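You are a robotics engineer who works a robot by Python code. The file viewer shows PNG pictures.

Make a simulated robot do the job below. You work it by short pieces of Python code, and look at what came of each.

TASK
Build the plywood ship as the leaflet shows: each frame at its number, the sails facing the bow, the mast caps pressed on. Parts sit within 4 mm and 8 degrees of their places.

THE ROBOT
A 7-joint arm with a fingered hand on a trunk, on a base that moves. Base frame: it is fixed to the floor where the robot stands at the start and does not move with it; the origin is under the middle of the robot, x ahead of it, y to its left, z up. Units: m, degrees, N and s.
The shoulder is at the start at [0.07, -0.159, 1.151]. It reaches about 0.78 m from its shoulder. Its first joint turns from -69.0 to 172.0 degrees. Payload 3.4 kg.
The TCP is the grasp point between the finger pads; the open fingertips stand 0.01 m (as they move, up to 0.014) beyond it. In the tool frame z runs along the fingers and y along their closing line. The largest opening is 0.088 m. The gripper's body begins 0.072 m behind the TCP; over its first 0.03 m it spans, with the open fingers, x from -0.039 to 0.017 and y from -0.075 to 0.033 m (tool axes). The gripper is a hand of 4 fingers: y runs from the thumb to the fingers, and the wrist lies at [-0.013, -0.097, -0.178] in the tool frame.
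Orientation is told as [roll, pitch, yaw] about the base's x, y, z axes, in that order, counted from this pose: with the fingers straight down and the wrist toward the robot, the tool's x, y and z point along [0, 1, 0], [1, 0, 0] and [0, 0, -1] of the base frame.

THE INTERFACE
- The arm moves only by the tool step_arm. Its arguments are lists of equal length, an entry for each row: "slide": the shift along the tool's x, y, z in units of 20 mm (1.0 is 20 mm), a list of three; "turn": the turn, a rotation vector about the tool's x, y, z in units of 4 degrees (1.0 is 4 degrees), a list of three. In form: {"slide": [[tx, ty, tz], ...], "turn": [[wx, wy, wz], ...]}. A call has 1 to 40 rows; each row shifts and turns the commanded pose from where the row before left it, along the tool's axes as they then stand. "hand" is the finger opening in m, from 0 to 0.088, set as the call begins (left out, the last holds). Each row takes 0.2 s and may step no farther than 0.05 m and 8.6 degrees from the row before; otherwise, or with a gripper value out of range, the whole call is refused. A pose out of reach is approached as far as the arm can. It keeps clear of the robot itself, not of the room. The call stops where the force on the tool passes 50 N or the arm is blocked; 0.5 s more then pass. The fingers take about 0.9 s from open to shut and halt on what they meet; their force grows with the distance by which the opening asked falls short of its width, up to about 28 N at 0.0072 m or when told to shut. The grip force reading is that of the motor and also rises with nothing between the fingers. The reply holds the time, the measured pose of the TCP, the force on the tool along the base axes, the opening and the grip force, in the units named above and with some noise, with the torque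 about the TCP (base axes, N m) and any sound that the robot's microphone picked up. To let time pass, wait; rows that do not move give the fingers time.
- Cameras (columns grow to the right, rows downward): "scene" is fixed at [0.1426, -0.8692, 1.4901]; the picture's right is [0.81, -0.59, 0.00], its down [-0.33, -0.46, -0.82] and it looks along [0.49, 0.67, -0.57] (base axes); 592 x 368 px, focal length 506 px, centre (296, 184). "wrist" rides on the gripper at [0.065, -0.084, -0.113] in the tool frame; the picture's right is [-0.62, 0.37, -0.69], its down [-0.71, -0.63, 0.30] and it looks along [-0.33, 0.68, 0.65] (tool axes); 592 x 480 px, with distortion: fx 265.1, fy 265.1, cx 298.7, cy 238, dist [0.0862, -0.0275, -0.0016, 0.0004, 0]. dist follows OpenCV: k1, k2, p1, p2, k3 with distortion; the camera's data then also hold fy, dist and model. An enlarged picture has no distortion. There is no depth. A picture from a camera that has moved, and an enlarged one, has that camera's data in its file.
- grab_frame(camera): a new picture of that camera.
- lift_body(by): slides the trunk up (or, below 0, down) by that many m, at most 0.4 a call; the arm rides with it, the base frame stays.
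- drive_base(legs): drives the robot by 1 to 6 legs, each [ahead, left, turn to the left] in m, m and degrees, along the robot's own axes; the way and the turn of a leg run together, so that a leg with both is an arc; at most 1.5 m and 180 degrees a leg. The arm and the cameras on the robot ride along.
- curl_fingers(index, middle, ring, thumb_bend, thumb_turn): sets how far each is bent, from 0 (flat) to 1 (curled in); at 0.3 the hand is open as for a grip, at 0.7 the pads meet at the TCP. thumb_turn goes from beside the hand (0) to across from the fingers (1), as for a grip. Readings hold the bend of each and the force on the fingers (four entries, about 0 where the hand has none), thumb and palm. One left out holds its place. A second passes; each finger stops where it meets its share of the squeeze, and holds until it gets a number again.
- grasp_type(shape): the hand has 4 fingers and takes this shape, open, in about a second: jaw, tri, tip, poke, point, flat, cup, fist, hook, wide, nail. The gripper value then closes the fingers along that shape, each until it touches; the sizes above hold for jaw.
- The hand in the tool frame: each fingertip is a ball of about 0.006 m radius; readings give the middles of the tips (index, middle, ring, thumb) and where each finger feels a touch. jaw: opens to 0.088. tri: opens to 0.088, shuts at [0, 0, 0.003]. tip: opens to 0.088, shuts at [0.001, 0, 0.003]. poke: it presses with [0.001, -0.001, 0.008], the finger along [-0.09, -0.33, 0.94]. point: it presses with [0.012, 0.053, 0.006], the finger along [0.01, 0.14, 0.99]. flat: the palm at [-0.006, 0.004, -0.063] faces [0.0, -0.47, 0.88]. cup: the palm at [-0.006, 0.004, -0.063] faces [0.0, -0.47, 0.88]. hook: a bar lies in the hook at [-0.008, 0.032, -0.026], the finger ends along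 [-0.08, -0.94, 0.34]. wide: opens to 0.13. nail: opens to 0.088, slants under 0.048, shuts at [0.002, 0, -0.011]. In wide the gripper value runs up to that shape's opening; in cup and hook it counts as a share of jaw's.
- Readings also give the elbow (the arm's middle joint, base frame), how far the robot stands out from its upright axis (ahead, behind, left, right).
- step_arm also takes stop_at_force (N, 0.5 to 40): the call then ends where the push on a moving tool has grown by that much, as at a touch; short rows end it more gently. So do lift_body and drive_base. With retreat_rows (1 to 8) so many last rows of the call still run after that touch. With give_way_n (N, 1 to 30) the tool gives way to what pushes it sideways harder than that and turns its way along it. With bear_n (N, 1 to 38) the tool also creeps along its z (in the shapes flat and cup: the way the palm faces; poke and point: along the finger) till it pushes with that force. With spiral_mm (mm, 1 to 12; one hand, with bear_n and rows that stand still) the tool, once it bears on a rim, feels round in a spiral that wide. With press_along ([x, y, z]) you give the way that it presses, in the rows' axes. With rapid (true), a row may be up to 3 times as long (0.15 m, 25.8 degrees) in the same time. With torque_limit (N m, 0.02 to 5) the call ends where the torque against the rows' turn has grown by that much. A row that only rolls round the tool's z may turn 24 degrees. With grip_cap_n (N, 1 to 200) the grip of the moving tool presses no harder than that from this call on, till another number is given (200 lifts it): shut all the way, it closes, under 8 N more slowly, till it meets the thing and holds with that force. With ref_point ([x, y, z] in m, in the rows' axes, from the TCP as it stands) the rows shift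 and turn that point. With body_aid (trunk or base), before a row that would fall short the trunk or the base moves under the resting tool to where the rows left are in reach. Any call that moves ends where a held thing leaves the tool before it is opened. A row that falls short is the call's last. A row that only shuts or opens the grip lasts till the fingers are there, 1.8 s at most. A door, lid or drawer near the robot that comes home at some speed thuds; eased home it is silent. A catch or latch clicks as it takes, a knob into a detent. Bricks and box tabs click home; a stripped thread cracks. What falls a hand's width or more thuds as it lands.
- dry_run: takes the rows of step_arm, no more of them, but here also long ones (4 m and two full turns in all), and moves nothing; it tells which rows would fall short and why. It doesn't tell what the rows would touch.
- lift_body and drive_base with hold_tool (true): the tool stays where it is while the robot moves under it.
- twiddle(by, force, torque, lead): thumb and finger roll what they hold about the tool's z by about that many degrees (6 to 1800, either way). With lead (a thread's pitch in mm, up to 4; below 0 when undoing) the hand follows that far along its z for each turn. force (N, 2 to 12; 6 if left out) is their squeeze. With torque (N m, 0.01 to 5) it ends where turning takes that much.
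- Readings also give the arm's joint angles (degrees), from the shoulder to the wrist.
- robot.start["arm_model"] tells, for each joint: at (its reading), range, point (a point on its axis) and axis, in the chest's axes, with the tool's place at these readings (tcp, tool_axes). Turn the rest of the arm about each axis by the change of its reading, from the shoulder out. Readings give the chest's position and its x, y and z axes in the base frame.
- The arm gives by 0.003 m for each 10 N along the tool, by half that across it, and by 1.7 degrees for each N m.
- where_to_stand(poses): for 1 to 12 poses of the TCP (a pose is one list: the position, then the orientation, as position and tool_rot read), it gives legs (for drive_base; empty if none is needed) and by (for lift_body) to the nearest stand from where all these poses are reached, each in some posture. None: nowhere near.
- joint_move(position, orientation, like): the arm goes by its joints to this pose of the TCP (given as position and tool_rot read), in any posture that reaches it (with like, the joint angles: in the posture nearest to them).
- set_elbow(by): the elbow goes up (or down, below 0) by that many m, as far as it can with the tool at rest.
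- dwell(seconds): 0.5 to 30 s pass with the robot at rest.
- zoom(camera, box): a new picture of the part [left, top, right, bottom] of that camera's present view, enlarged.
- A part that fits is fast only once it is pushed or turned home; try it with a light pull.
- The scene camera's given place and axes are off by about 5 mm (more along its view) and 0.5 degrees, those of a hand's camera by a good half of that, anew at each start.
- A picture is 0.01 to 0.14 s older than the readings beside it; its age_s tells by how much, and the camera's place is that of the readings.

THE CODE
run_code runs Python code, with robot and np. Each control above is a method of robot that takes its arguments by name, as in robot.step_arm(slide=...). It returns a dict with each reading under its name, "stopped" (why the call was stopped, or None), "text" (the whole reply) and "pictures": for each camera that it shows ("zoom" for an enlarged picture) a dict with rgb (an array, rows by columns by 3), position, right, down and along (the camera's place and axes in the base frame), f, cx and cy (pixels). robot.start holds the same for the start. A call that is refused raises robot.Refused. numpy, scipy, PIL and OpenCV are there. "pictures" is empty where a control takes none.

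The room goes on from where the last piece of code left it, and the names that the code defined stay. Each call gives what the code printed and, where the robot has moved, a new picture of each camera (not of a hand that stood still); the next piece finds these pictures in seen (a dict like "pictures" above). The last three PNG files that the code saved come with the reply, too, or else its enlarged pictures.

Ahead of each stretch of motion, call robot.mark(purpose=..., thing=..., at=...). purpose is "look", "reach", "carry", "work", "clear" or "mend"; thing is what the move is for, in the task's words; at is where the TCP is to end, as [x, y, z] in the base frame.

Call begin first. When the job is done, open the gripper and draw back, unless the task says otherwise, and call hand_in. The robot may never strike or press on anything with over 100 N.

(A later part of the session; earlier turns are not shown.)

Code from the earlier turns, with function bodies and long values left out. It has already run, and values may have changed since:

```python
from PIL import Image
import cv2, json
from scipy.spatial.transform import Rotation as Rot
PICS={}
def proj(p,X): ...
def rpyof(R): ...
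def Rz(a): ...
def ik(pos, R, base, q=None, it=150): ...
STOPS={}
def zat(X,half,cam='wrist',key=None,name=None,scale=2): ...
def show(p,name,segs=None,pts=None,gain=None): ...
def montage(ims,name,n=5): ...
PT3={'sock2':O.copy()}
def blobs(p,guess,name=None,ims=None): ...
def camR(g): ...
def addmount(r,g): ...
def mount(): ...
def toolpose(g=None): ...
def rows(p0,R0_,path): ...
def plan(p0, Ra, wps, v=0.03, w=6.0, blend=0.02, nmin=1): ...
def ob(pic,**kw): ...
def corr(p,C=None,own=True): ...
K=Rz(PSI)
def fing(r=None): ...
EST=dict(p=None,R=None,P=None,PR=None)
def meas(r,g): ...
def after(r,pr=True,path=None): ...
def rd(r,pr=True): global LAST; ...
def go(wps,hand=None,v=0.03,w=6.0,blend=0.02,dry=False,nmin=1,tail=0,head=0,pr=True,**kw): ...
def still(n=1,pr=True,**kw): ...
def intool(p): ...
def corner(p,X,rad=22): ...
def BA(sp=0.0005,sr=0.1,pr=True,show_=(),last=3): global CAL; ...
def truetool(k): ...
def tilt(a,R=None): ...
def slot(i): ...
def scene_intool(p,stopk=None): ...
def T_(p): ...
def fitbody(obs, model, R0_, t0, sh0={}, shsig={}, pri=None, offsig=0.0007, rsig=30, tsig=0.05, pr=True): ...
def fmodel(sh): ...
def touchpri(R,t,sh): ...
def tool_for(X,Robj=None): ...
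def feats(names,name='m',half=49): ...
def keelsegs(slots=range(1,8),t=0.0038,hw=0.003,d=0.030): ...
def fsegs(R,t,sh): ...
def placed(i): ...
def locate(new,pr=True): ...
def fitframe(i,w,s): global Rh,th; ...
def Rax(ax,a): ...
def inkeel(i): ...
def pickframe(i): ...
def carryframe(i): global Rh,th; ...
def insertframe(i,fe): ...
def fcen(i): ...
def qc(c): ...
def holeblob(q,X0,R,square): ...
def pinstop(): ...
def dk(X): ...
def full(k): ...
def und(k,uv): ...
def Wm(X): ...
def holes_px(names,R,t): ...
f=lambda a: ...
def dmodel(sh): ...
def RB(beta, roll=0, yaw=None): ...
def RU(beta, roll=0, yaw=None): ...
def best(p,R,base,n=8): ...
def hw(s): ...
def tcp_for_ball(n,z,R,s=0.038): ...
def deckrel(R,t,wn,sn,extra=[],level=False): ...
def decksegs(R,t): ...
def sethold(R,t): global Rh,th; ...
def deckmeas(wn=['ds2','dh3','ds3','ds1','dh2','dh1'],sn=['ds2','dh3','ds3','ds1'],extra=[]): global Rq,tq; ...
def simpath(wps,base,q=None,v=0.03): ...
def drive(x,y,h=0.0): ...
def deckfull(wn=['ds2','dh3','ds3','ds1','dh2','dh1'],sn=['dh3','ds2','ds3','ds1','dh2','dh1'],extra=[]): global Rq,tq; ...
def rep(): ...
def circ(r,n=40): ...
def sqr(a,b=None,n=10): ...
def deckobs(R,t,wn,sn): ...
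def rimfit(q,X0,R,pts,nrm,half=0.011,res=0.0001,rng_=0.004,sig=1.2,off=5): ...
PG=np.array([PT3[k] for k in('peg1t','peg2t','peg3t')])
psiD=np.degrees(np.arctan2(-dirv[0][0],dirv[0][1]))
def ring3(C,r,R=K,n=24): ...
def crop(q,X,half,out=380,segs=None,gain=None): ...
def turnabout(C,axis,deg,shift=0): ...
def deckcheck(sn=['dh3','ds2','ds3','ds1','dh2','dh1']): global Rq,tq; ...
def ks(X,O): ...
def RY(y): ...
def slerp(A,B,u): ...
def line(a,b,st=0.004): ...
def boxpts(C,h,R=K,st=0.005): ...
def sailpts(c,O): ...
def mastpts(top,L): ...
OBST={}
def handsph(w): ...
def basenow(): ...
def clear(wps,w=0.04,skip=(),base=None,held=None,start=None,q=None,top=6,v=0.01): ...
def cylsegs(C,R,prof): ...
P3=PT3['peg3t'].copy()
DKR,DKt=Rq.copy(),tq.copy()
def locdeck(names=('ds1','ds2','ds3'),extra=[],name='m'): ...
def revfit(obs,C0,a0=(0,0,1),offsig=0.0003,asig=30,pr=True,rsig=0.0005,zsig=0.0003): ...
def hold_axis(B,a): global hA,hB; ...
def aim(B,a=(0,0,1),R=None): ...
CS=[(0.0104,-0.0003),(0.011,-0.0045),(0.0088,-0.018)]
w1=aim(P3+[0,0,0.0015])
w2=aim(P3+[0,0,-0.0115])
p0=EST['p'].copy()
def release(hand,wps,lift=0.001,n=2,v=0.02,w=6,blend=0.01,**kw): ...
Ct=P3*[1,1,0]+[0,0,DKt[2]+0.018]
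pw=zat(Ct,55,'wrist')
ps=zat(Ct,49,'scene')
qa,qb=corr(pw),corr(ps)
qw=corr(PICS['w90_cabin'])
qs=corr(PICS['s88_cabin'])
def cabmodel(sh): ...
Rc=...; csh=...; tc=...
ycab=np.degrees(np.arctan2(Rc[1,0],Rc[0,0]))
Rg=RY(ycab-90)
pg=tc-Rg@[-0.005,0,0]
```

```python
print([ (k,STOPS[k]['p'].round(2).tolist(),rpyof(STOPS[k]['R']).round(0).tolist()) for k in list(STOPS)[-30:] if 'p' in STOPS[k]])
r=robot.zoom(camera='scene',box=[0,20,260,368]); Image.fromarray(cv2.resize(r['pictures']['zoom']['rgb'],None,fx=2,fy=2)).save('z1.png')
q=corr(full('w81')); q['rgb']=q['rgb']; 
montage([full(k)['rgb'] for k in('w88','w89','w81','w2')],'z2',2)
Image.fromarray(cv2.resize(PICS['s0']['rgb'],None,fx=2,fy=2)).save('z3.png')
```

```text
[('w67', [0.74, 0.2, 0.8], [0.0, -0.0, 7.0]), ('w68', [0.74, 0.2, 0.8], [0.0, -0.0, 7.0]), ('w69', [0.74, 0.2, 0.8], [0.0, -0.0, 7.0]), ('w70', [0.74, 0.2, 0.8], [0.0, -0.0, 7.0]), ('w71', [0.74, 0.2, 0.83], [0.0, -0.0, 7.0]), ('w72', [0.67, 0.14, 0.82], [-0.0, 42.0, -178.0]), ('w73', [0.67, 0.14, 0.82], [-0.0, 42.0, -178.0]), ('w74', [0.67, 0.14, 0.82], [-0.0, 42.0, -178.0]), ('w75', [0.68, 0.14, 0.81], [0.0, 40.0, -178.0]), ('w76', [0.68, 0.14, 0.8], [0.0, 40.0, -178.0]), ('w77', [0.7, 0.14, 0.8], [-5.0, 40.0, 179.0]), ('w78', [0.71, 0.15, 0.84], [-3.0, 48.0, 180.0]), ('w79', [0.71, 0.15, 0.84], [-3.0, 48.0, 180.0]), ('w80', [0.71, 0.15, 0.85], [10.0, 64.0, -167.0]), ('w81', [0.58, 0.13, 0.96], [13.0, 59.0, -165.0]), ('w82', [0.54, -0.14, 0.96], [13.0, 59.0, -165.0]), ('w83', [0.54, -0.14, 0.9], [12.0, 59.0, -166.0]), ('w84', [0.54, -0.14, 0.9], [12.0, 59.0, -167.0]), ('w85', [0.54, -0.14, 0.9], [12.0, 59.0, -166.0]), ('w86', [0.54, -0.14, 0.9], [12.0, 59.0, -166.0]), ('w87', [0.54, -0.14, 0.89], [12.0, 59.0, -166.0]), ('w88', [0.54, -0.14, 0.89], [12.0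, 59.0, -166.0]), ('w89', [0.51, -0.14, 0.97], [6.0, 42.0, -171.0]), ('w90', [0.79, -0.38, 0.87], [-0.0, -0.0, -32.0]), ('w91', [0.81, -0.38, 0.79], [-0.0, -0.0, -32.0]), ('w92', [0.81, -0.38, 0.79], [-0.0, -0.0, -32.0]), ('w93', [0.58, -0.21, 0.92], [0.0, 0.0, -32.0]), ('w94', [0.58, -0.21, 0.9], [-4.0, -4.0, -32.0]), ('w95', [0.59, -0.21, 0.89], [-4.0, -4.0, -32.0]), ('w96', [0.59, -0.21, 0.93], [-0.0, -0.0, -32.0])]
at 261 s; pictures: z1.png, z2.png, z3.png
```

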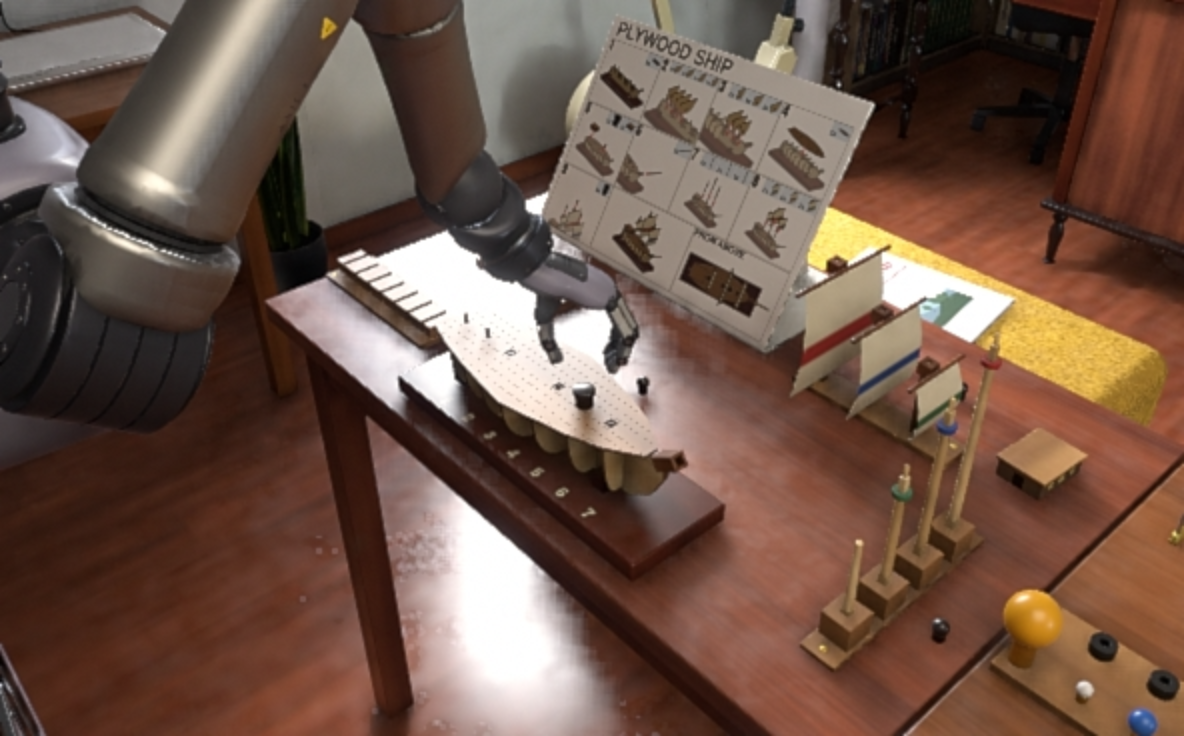

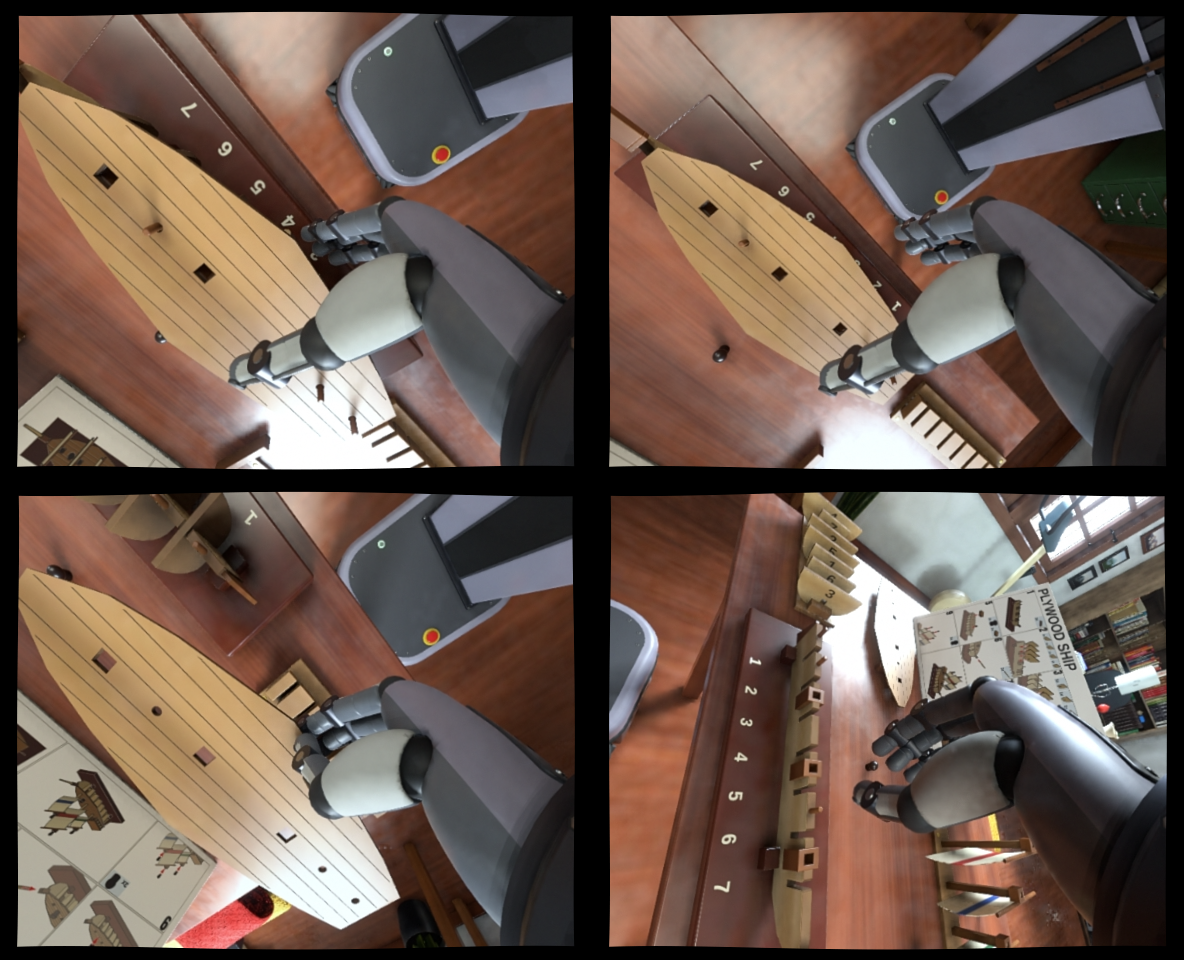

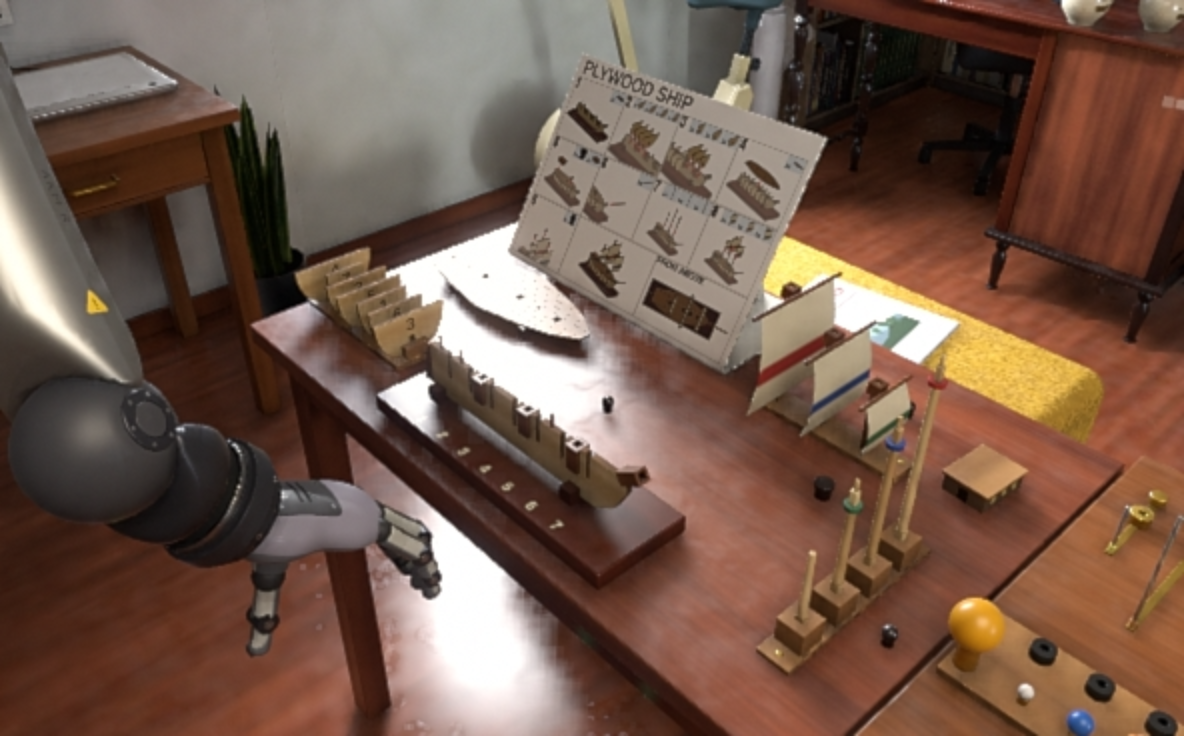

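```python
p0=EST['p'].copy(); B2=(0.35,-0.15)
X0,Y0,H0=LAST['robot x, y, heading']; dB=np.array([B2[0]-X0,B2[1]-Y0,0])
pA=np.array([0.945,-0.37,0.965])-dB
q_=clear([(p0+[0.03,-0.03,0.03],RY(-45)),(pA,Rg)],0.07)
# sweep while driving
for u in(0.25,0.5,0.75,1): clear([(pA+dB*u+[0,0,0.001],Rg)],0.07,base=(X0+dB[0]*u,Y0+dB[1]*u,0.3,1.157),start=(pA+dB*u,Rg),q=q_,top=3)
ph=pg+[0,-0.003,0.06]
clear([(pg+[0,-0.01,0.125],Rg),(ph,Rg),(pg,Rg)],0.07,base=(*B2,0.3,1.157),start=(pA+dB,Rg),q=q_)
```

```text
ik err 0.0 margin 22 q [120.  10.  22.  66. -64. -76. 121.] | capstan 39 (thumb 0.00), hull 49 (mid 0.00), bmast 81 (indD 0.96), rmast 89 (indP 0.96), gmast 95 (ringD 0.96), rsail 99 (thumb 0.96)
ik err 0.0 margin 32 q [120.   9.  21.  66. -63. -75. 122.] | rmast 62 (indP 0.00), rsail 65 (thumb 0.00), bsail 72 (thumb 0.00)
ik err 0.0 margin 32 q [120.   9.  21.  66. -63. -75. 122.] | bsail 52 (thumb 0.00), rmast 58 (ringP 0.00), rsail 64 (thumb 0.00)
ik err 0.0 margin 32 q [120.   9.  21.  66. -63. -75. 122.] | bsail 51 (thumb 0.00), bpost 65 (thumb 0.00), rsail 74 (thumb 0.00)
ik err 0.0 margin 32 q [120.   9.  21.  66. -63. -75. 122.] | bsail 58 (thumb 0.00), rsail 84 (thumb 0.00), bpost 85 (thumb 0.00)
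ik err 0.0 margin 32 q [ 91.   9.   5.  39. -52. -57. 112.] | cabin 6 (ring 0.96), gsail 26 (flange 0.96), bsail 44 (wrist 0.96), gpost 50 (flange 0.96), bpost 67 (wrist 0.96), rsail 80 (wrist 0.96)
at 261 s; pictures: none, as the robot has not moved
```

```python
robot.mark(purpose='reach',thing='cabin',at=pg.round(4).tolist())
go([(p0+[0.03,-0.03,0.025],RY(-45)),(pA,Rg)],hand=0.074,v=0.04,w=8)
r=drive(*B2,None)
if not r['stopped']:
    clear([(pg+[0,-0.005,0.125],Rg),(ph,Rg)],0.074)
    go([(pg+[0,-0.005,0.125],Rg),(ph,Rg)],v=0.035); pinstop()
    p=zat(tc+[0,0,0.015],75,'wrist','w_cab2','z1'); p=zat(tc+[0,0,0.04],70,'scene',None,'z2')
```

```text
t 264.0 stop:  | F [0.5, -0.6, 0.5] M [-0.01, 0.01, 0.02] w 0.0733 gf 0.0 ff [0.0, 0.0, 0.0, 0.0, 0.1, 0.1] q [122, 6, 16, 66, -57, -73, 120]
    w97 est [ 0.7235 -0.3491  0.9653] [ -0.03  -0.04 -89.22] inn [ 1.  -1.7  0.6]
t 265.5 stop:  | F [-0.5, -0.2, 0.3] M [0.01, 0.04, 0.01] w 0.0733 gf 0.0 ff [0.0, 0.0, 0.0, 0.0, 0.0, 0.0] q [122, 6, 16, 67, -57, -72, 120]
    w98 est [ 0.9443 -0.3781  0.9649] [ -0.03  -0.13 -89.65] inn [0. 0. 0.]
[0.3482, -0.1574, -0.4]
ik err 0.0 margin 28 q [103.   9.   6.  50. -54. -60. 112.] | cabin 47 (thumb 0.95), gsail 50 (thumb 0.95), bsail 60 (thumb 0.00), gpost 84 (thumbk 0.95), bpost 87 (thumb 0.00), rsail 92 (thumb 0.00)
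t 268.1 stop:  | F [0.9, -0.2, 0.1] M [0.04, 0.0, 0.02] w 0.0733 gf 0.0 ff [0.0, 0.0, 0.0, 0.0, 0.0, 0.0] q [104, 12, 12, 52, -61, -62, 114]
    w99 est [ 0.958  -0.4709  0.8584] [ -0.02   0.01 -89.12] inn [-0.8  0.1 -0.2]
at 268 s; pictures: scene, wrist, z1.png, z2.png
```

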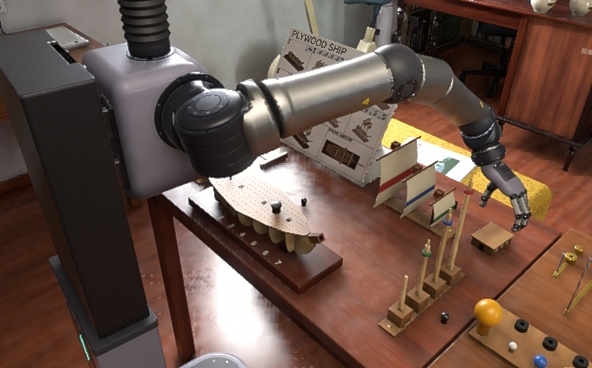

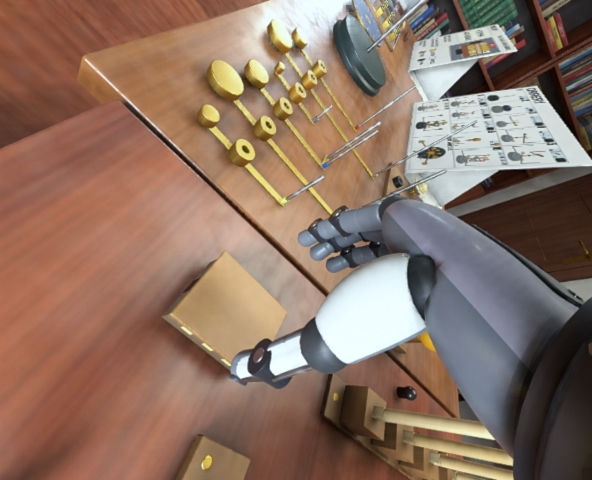

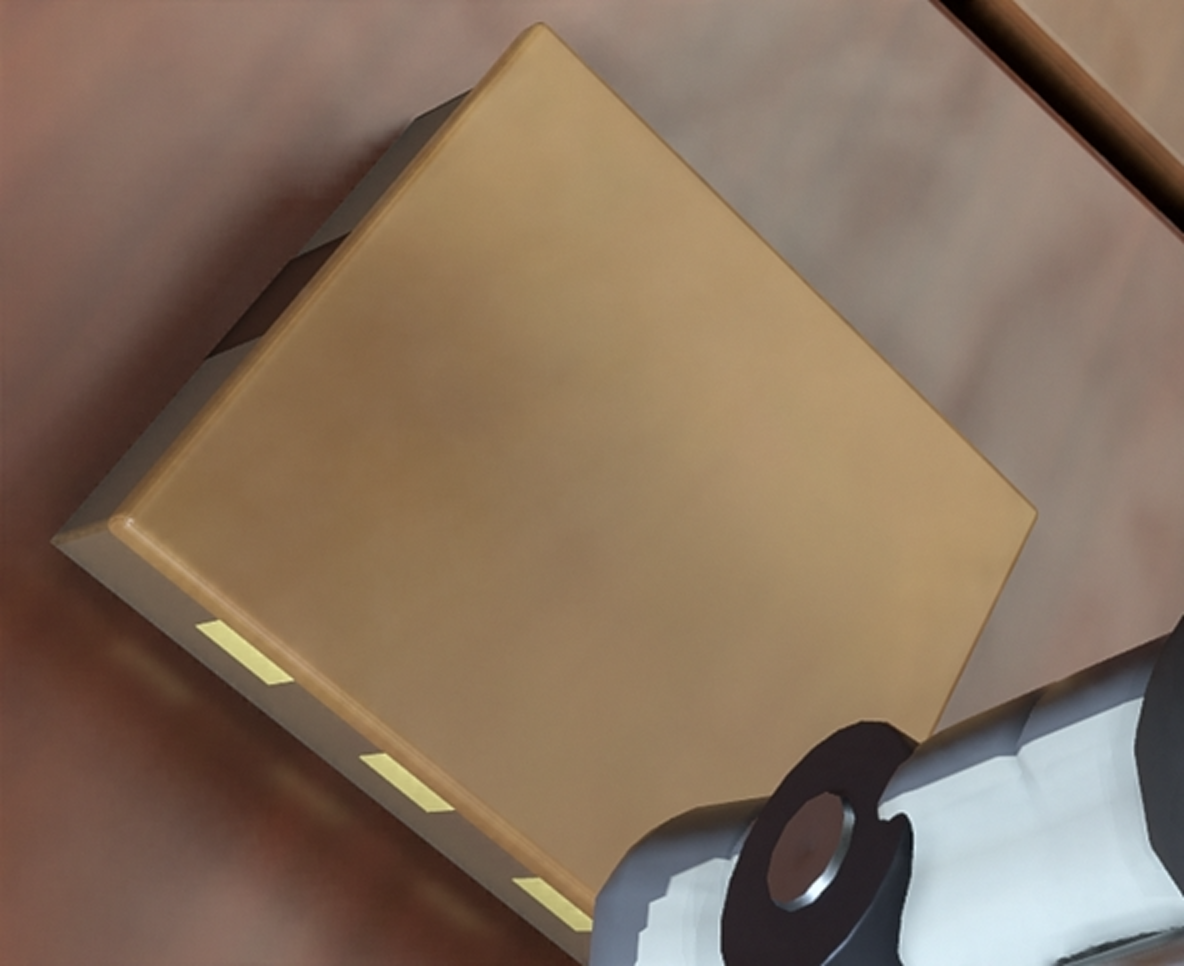

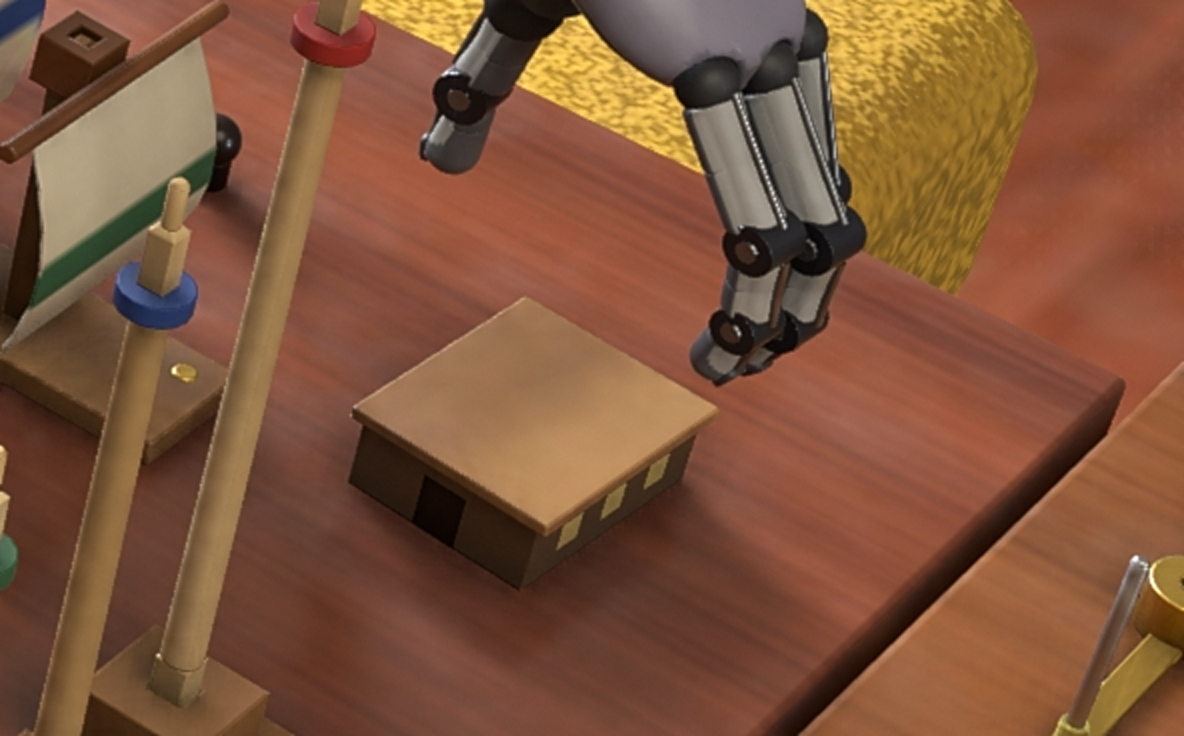

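```python
A_=lambda d:{k:np.array(v,float) for k,v in d.items()}
qw2=corr(PICS['w_cab2'])
obsC=[(qw2,False,A_(dict(Tbl=(117,521),Tbr=(541,17),Tdr=(1040,513),Bbl=(50,541),Bbr=(415,117)))),
 (qs,True,A_(dict(Tdl=(277,302),Tdr=(553,474),Tbr=(799,303),Tbl=(524,144),Bdl=(271,409),Bdr=(515,562),Bbr=(748,406))))]
Rc,tc,csh=fitbody(obsC,cabmodel,Rc,tc,csh,{k:0.001 for k in csh},offsig=0.001,pri=lambda R,t,sh:[R[2,0]/0.002,R[2,1]/0.002,(t[2]-0.7803)/0.0007])
ycab=np.degrees(np.arctan2(Rc[1,0],Rc[0,0])); print(ycab)
zat(PT3['cap3'],49,'wrist','w99_cap3'); zat(np.array([0.77,-0.487,0.815]),49,'wrist','w99_feet'); zat(PT3['screw2'],49,'wrist','w99_screw2')
Rg=RY(ycab-90); pg=tc-Rg@[-0.005,-0.0005,0]; pg[2]=tc[2]+0.018
go([(pg+[0,0,0.025],Rg),(pg,Rg)],v=0.015,blend=0.008); fing()
still(1,hand=0.0,grip_cap_n=10); fing(); pinstop()
def cabsegs(R,t):
    M={k:R@v+t for k,v in cabmodel(csh).items()}; o=['dl','dr','br','bl']
    return [(M[l+o[i]],M[l+o[i-1]]) for l in'TB' for i in range(4)]
pw=zat(tc+[0,0,0.015],100,'wrist'); ps=zat(tc+[0,0,0.015],49,'scene')
show(corr(pw),'z1',cabsegs(Rc,tc)); show(corr(ps),'z2',cabsegs(Rc,tc))
```

```text
fit t [ 952.89 -468.33  780.54] sd [0.19 0.21 0.45] drot [0.04 0.01 0.05] sd [0.1  0.1  0.11] off [-0.3  0.3 -0.4] {'a': np.float64(35.83), 'b': np.float64(27.75), 'h': np.float64(23.49), 'c': np.float64(33.85), 'd': np.float64(24.91)} rms 0.56 max 1.5
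0.9618747555584747
t 269.8 stop:  | F [0.2, -0.4, -0.9] M [-0.01, 0.0, 0.06] w 0.0733 gf 0.1 ff [0.0, 0.0, 0.0, 0.0, 0.0, 0.0] q [94, 11, 11, 43, -60, -59, 115]
    w100 est [ 0.9552 -0.4701  0.8018] [ -0.01   0.01 -89.03] inn [-2.9 -1.4  3.5]
   tips [[0.0045, 0.0432, 0.0028], [-0.009, 0.0436, 0.0031], [-0.0231, 0.0426, 0.0005], [0.0001, -0.0441, 0.002]] ff [0.0, 0.0, 0.0, 0.0, 0.0, 0.0] {}
t 271.3 stop:  | F [0.4, -0.5, 0.0] M [0.02, 0.02, 0.02] w 0.0491 gf 10.0 ff [4.5, 1.7, 0.8, 0.1, 6.7, 0.0] q [94, 11, 11, 43, -60, -59, 115]
   extra {'mean force': [0.05, -0.13, 0.05], 'touch': [[0.0051, 0.0284, -0.0008], [-0.0089, 0.0242, 0.0031], [-0.023, 0.027, -0.0015], [0.0002, -0.0281, 0.0003]]}
    w101 est [ 0.9551 -0.4701  0.8017] [ -0.01  -0.02 -89.05] inn [-0.2 -0.1 -0.2]
   tips [[0.0043, 0.0297, 0.0025], [-0.0087, 0.0299, 0.0029], [-0.0238, 0.0306, -0.0001], [-0.0001, -0.0319, 0.0034]] ff [4.5, 1.7, 0.8, 0.1, 6.7, 0.0] {'touch': [[0.0051, 0.0284, -0.0008], [-0.0089, 0.0242, 0.0031], [-0.023, 0.027, -0.0015], [0.0002, -0.0281, 0.0003]]}
at 271 s; pictures: scene, wrist, z1.png, z2.png
```

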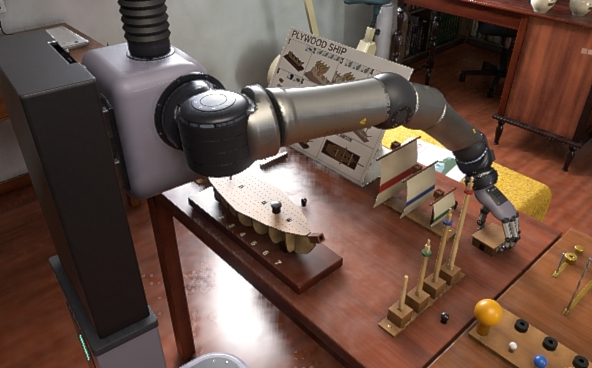

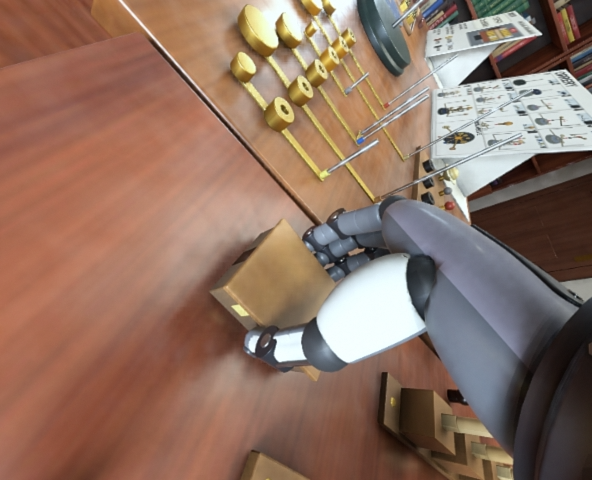

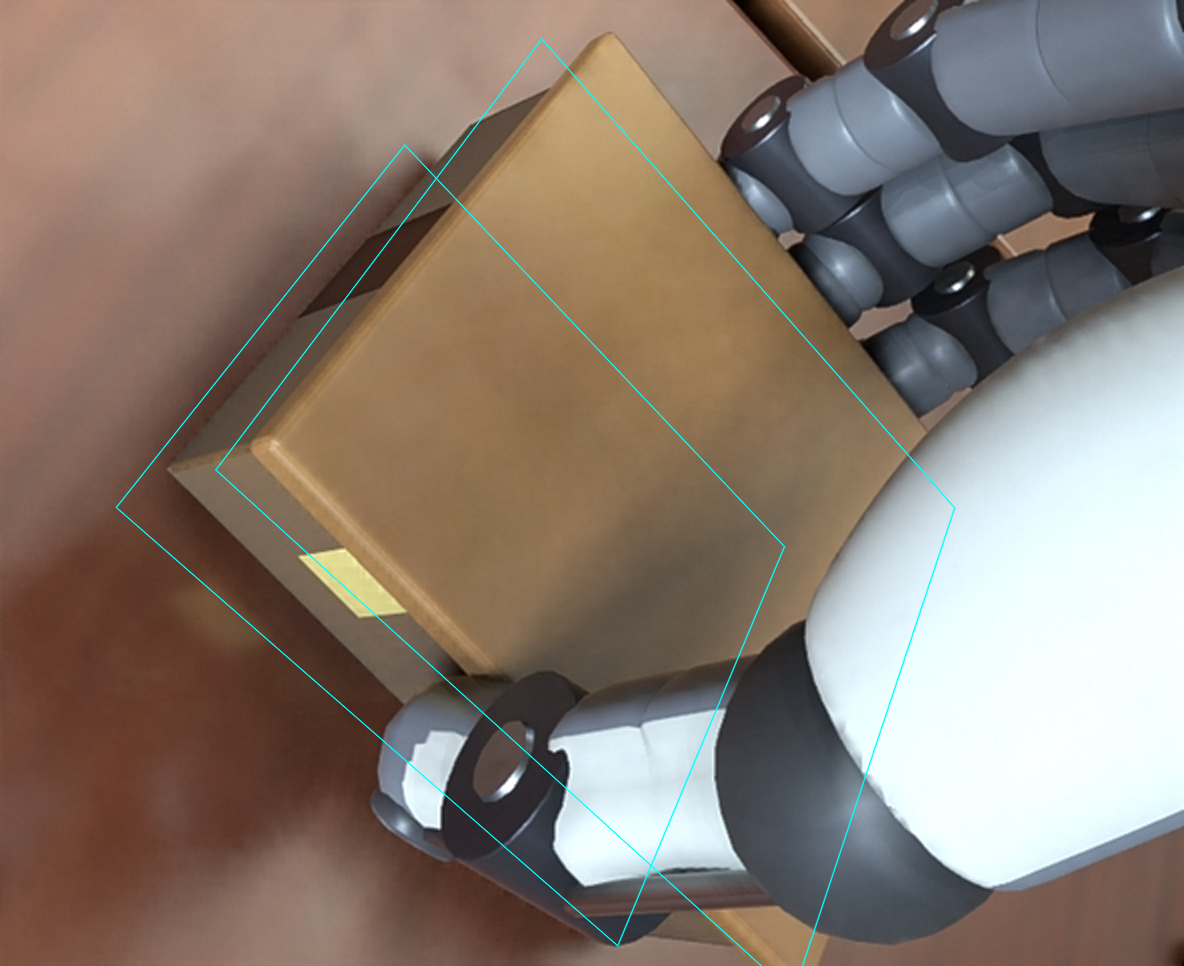

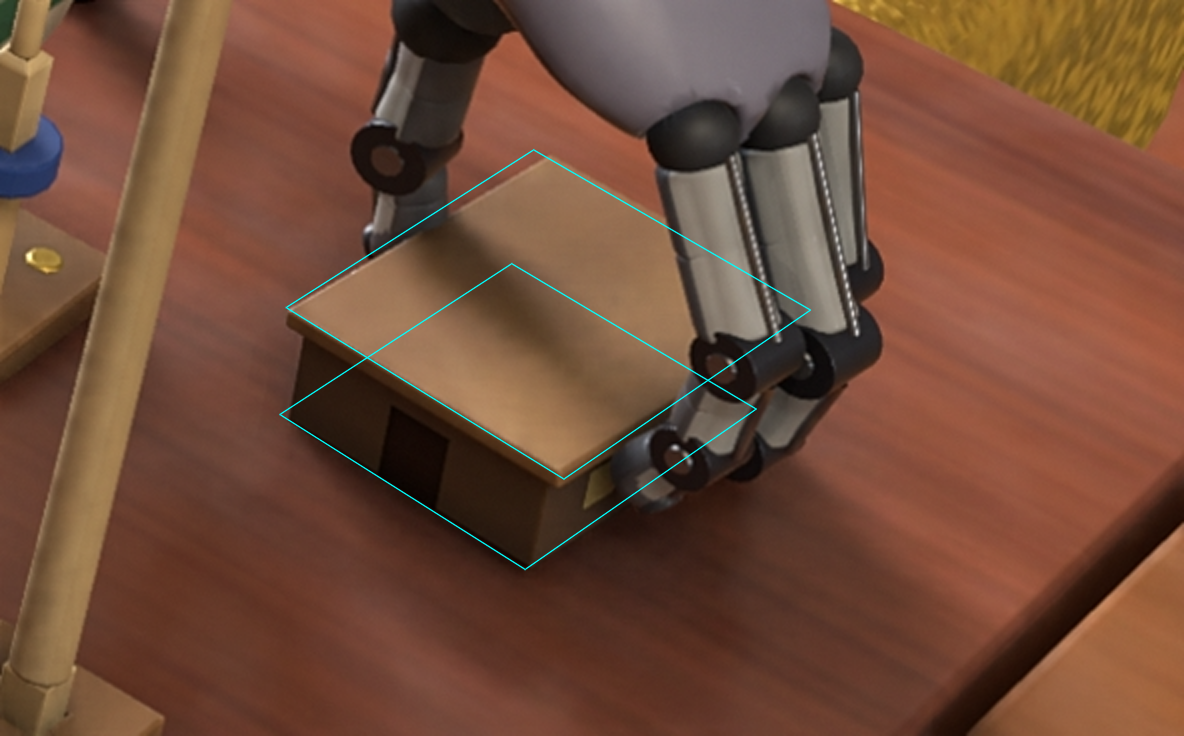

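```python
del OBST['cabin']
p0=EST['p'].copy(); R=EST['R'].copy()
held=boxpts(np.array([-0.005,0,0.007]),[0.036,0.028,0.012],np.eye(3),0.012)
B3=(0.19,-0.14); X0,Y0,H0=LAST['robot x, y, heading']; dB=np.array([B3[0]-X0,B3[1]-Y0,0])
pA=np.array([0.915,-0.36,0.985]); RA=RY(-60)
wps=[(p0+[0,0,0.03],R),(p0+[-0.003,0.005,0.13],R),(pA,RA)]
q_=clear(wps,0.05,held=held)
for u in(0.25,0.5,0.75,1): clear([(pA+dB*u+[0,0,0.001],RA)],0.05,base=(X0+dB[0]*u,Y0+dB[1]*u,0.3,1.157),start=(pA+dB*u,RA),q=q_,top=3,held=held)
CB=(PG[0]+PG[1])/2; Rp=RY(psiD); ph=CB-Rp@[-0.005,0,0]; ph[2]=0.8858+0.02+0.015
wps2=[(ph+[0.03,-0.03,0.035],Rp),(ph,Rp)]
clear(wps2,0.05,base=(*B3,0,1.157),start=(pA+dB,RA),q=q_,held=held)
robot.mark(purpose='carry',thing='cabin',at=(ph-[0,0,0.026]).round(4).tolist())
r=go(wps,v=0.03,w=6); fing()
```

```text
ik err 0.0 margin 30 q [137.   9.  15.  92. -70. -53. 111.] | gsail 32 (flange 0.00), bsail 50 (wrist 0.00), gpost 53 (flange 0.00), bpost 71 (wrist 0.00), rmast 77 (fore 0.00), rsail 82 (held 0.96)
ik err 0.0 margin 33 q [136.  10.  15.  92. -71. -53. 112.] | bsail 59 (held 0.00), bpost 72 (held 0.00), rsail 75 (held 0.00)
ik err 0.0 margin 33 q [136.  10.  15.  92. -71. -53. 112.] | bsail 62 (held 0.00), rsail 68 (held 0.00), rmast 77 (ringP 0.00)
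ik err 0.0 margin 33 q [136.  10.  15.  92. -71. -53. 112.] | rsail 61 (held 0.00), bsail 64 (held 0.00), rmast 70 (ringP 0.00)
ik err 0.0 margin 33 q [136.  10.  15.  92. -71. -53. 112.] | rsail 71 (held 0.00), bsail 78 (held 0.00), rmast 79 (ringP 0.00)
ik err 0.0 margin 20 q [ 113.    5.   62.  122. -120.  -71.  121.] | hull 16 (held 0.97), rsail 59 (held 0.20), capstan 59 (held 0.55), bsail 75 (held 0.05), rmast 82 (ringP 0.00), bmast 94 (ringD 0.00)
t 274.3 stop:  | F [0.3, 0.1, -0.9] M [-0.03, 0.01, 0.01] w 0.0446 gf 10.3 ff [6.1, 2.9, 1.6, 0.0, 10.7, 0.1] q [137, 9, 15, 92, -71, -53, 112]
   extra {'touch': [[0.0053, 0.0261, -0.0019], [-0.0094, 0.0226, 0.0032], [-0.0226, 0.0259, -0.0039], [-0.0006, -0.0283, -0.0037]]}
    w102 est [ 0.9154 -0.3592  0.9833] [  0.03  -0.14 -60.01] inn [ 0.6  1.3 -2.8]
   tips [[0.0045, 0.028, 0.0039], [-0.0088, 0.0269, 0.003], [-0.0232, 0.029, -0.0002], [-0.0016, -0.0314, 0.0022]] ff [6.1, 2.9, 1.6, 0.0, 10.7, 0.1] {'touch': [[0.0053, 0.0261, -0.0019], [-0.0094, 0.0226, 0.0032], [-0.0226, 0.0259, -0.0039], [-0.0006, -0.0283, -0.0037]]}
at 274 s; pictures: scene, wrist
```

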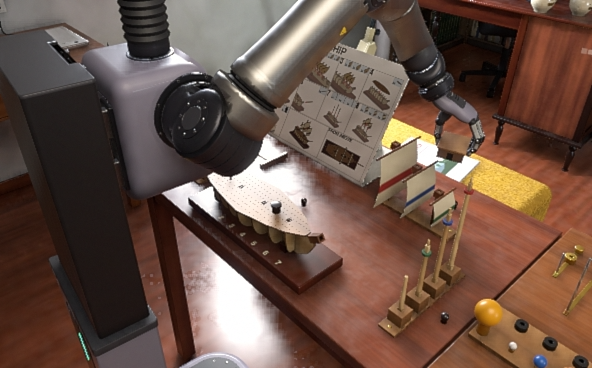

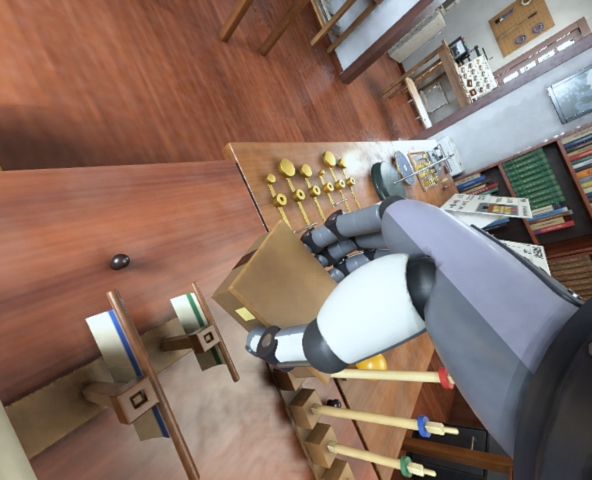

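```python
pinstop()
for k in('gblock','bblock','cap2','rtop','btop','gtop','cap3'): zat(PT3[k]-([0,0,0.012] if 'top' in k else np.zeros(3)),49,'wrist','w102_'+k)
r=drive(*B3,None)
if not r['stopped']:
    go(wps2,v=0.035,w=6); fing()
    locdeck(('ds1','ds2'),name=None)
    Xc=Wm(np.array([-0.005,0,0.007]))
    pw=zat(Xc,105,'wrist'); ps=zat(Xc-[0,0,0.015],49,'scene'); show(pw,'z1'); show(ps,'z2')
```

```text
t 275.8 stop:  | F [-0.5, -0.1, -0.3] M [-0.01, 0.0, 0.02] w 0.0444 gf 10.0 ff [6.3, 3.0, 1.7, 0.0, 11.4, 0.1] q [137, 9, 15, 92, -71, -53, 112]
   extra {'touch': [[0.0053, 0.027, -0.0025], [-0.0097, 0.0233, 0.003], [-0.0227, 0.0261, -0.0044], [-0.0007, -0.0281, -0.0016]]}
    w103 est [ 0.7551 -0.3429  0.9808] [  0.02  -0.16 -60.07] inn [0. 0. 0.]
[0.1868, -0.1403, -0.3]
t 280.3 stop:  | F [0.6, 0.4, 0.1] M [-0.03, -0.02, 0.01] w 0.0447 gf 10.0 ff [6.0, 3.0, 1.3, 0.0, 10.5, 0.0] q [139, -12, 48, 122, -108, -44, 133]
   extra {'touch': [[0.0062, 0.0264, -0.002], [-0.0092, 0.0231, 0.0035], [-0.0228, 0.0255, -0.0047], [-0.0011, -0.0278, -0.0033]]}
    w104 est [ 0.5669 -0.0327  0.9221] [0.16 0.01 5.57] inn [0.9 1.5 2. ]
   tips [[0.0052, 0.0281, 0.0029], [-0.0098, 0.0269, 0.0043], [-0.0232, 0.029, -0.0002], [-0.0011, -0.0307, 0.0036]] ff [6.0, 3.0, 1.3, 0.0, 10.5, 0.0] {'touch': [[0.0062, 0.0264, -0.002], [-0.0092, 0.0231, 0.0035], [-0.0228, 0.0255, -0.0047], [-0.0011, -0.0278, -0.0033]]}
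ds1 [3.5 1.9] 1.3; ds2 [ 0.5 -0.2] 6.7; 
locate d [-0.52 -0.74 -0.55] rot [0.01 0.01 0.07] res [7.5 1.5]
at 280 s; pictures: scene, wrist, z1.png, z2.png
```

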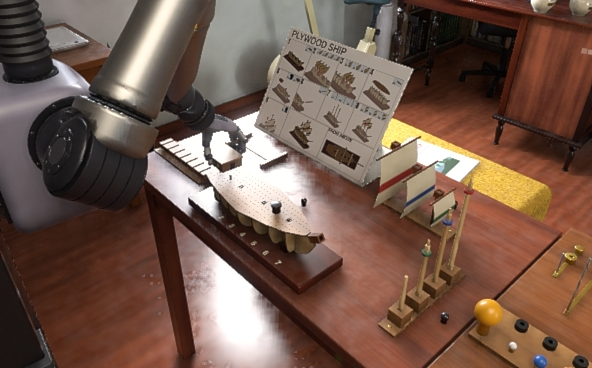

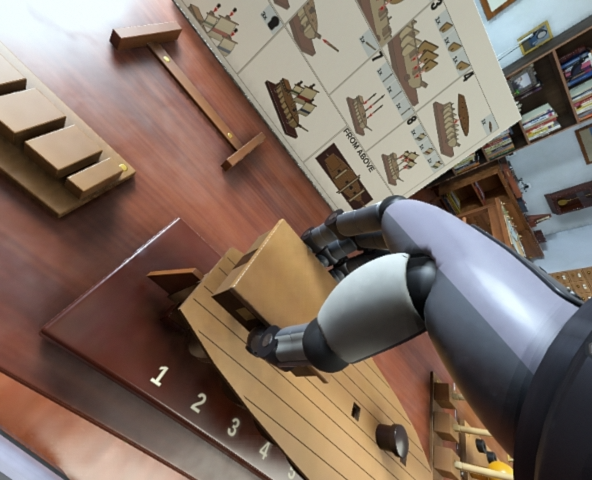

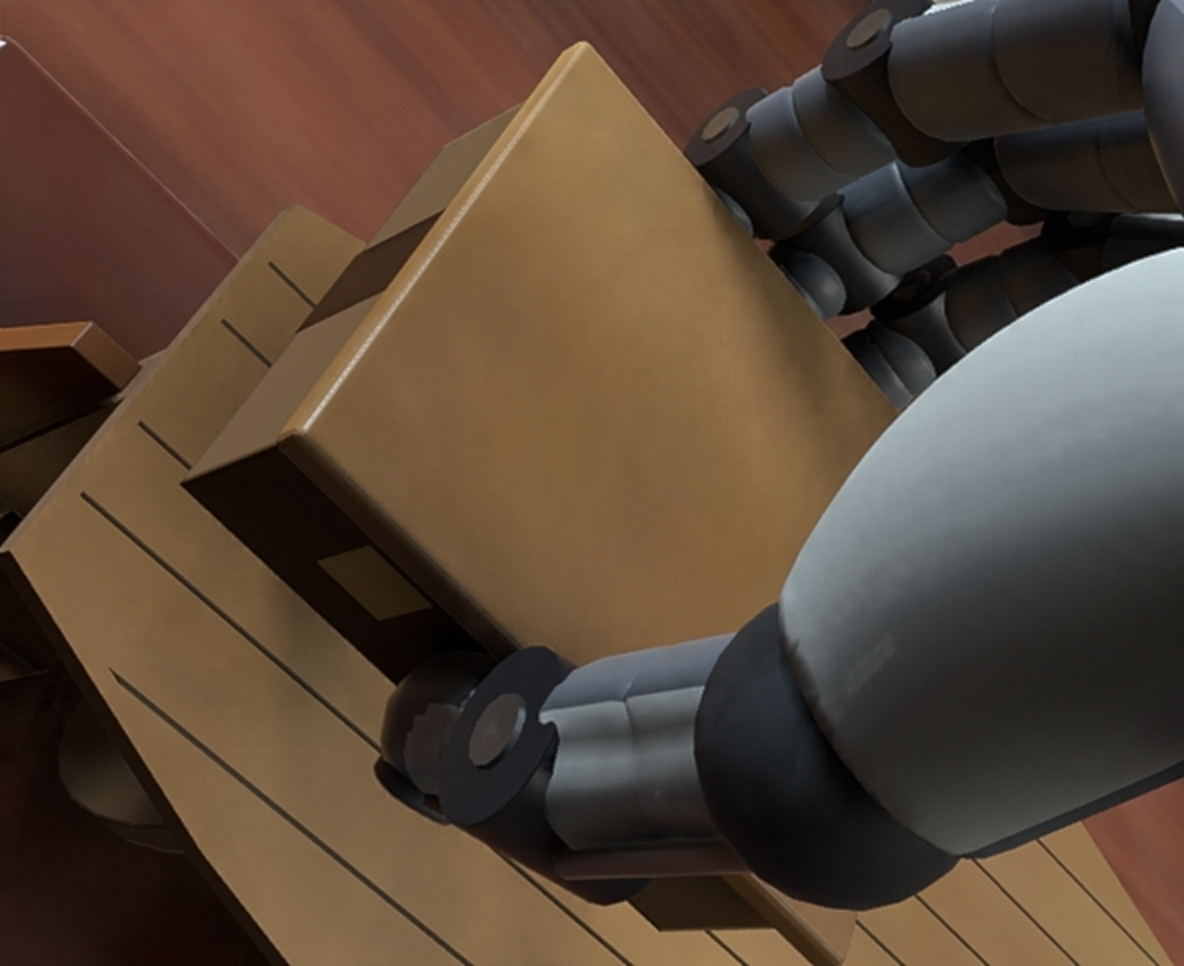

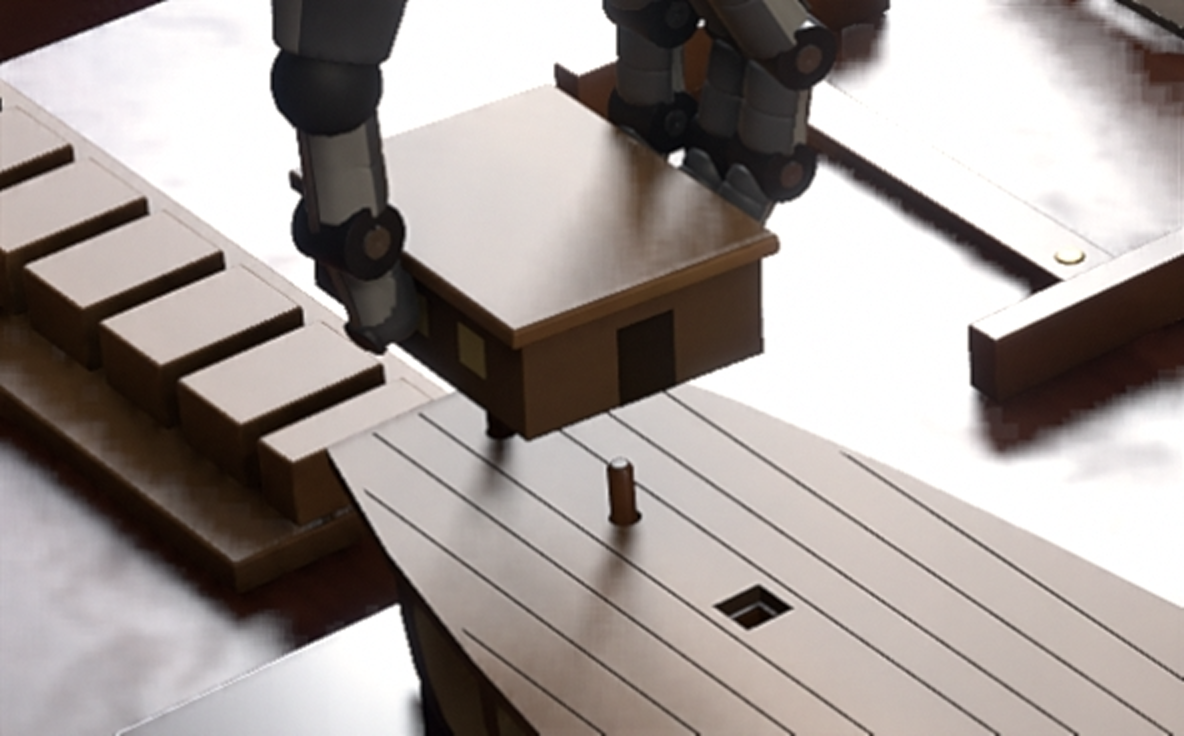

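```python
EST['p']=np.array([0.5669,-0.0327,0.9221]); pinstop()
new=feats(['n1','n2','n3'],'m0'); locdeck(('ds2',),extra=new,name=None)
qa,qb=corr(pw),corr(ps); print('peg2 in scene',proj(qb,PG[1]),'seen (619,463)')
obsC=[(qa,False,A_(dict(Tbl=(297,431),Tbr=(584,37),Bbl=(183,484),Bbr=(445,146),Tdl=(843,966),Bdl=(660,930)))),
 (qb,True,A_(dict(Tdl=(514,333),Tdr=(779,237),Tbr=(549,83),Tbl=(290,172),Bdl=(527,440),Bdr=(763,350))))]
Rc,tc,_=fitbody(obsC,cabmodel,Rz(95.5),Wm(np.array([-0.005,0,0.018])),csh,{k:0.0003 for k in csh},offsig=0.0003)
KC=Rz(psiD+90)
def cabrep():
    print('rot(n,s,z)',np.degrees(K.T@Rot.from_matrix(Rc@KC.T).as_rotvec()).round(2),'holes vs pegs',ks(Rc@[0.019,0,0]+tc,PG[0]),ks(Rc@[-0.019,0,0]+tc,PG[1]))
cabrep(); sethold(Rc,tc)
show(qa,'z1',cabsegs(Rc,tc)); show(qb,'z2',cabsegs(Rc,tc))
```

```text
n1 [ 0.4 -0.1]; n2 [ 0.4 -0.1]; n3 [ 0.5 -0.1]; 
ds2 [ 0.6 -0.1] 6.7; 
locate d [-0.41  0.04 -0.03] rot [ 0.01 -0.01 -0.05] res [0.3 0.1 0.3 0.1]
peg2 in scene [620.1789 464.3723] seen (619,463)
fit t [565.15 -37.48 907.88] sd [0.18 0.15 0.25] drot [-0.51  2.65 -1.35] sd [0.18 0.23 0.11] off [ 0.  -0.  -0.1] {'a': np.float64(35.78), 'b': np.float64(27.7), 'h': np.float64(23.32), 'c': np.float64(33.79), 'd': np.float64(24.97)} rms 0.38 max 0.9
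rot(n,s,z) [-0.24  2.68 -1.35] holes vs pegs [-1.1  1.3 21.9] [-1.9  1.4 22.1]
in hand th [-4.7 -1.8 14.2] rv [-177.31   -2.23   -0.67]
at 280 s; pictures: m0.png, z1.png, z2.png
```

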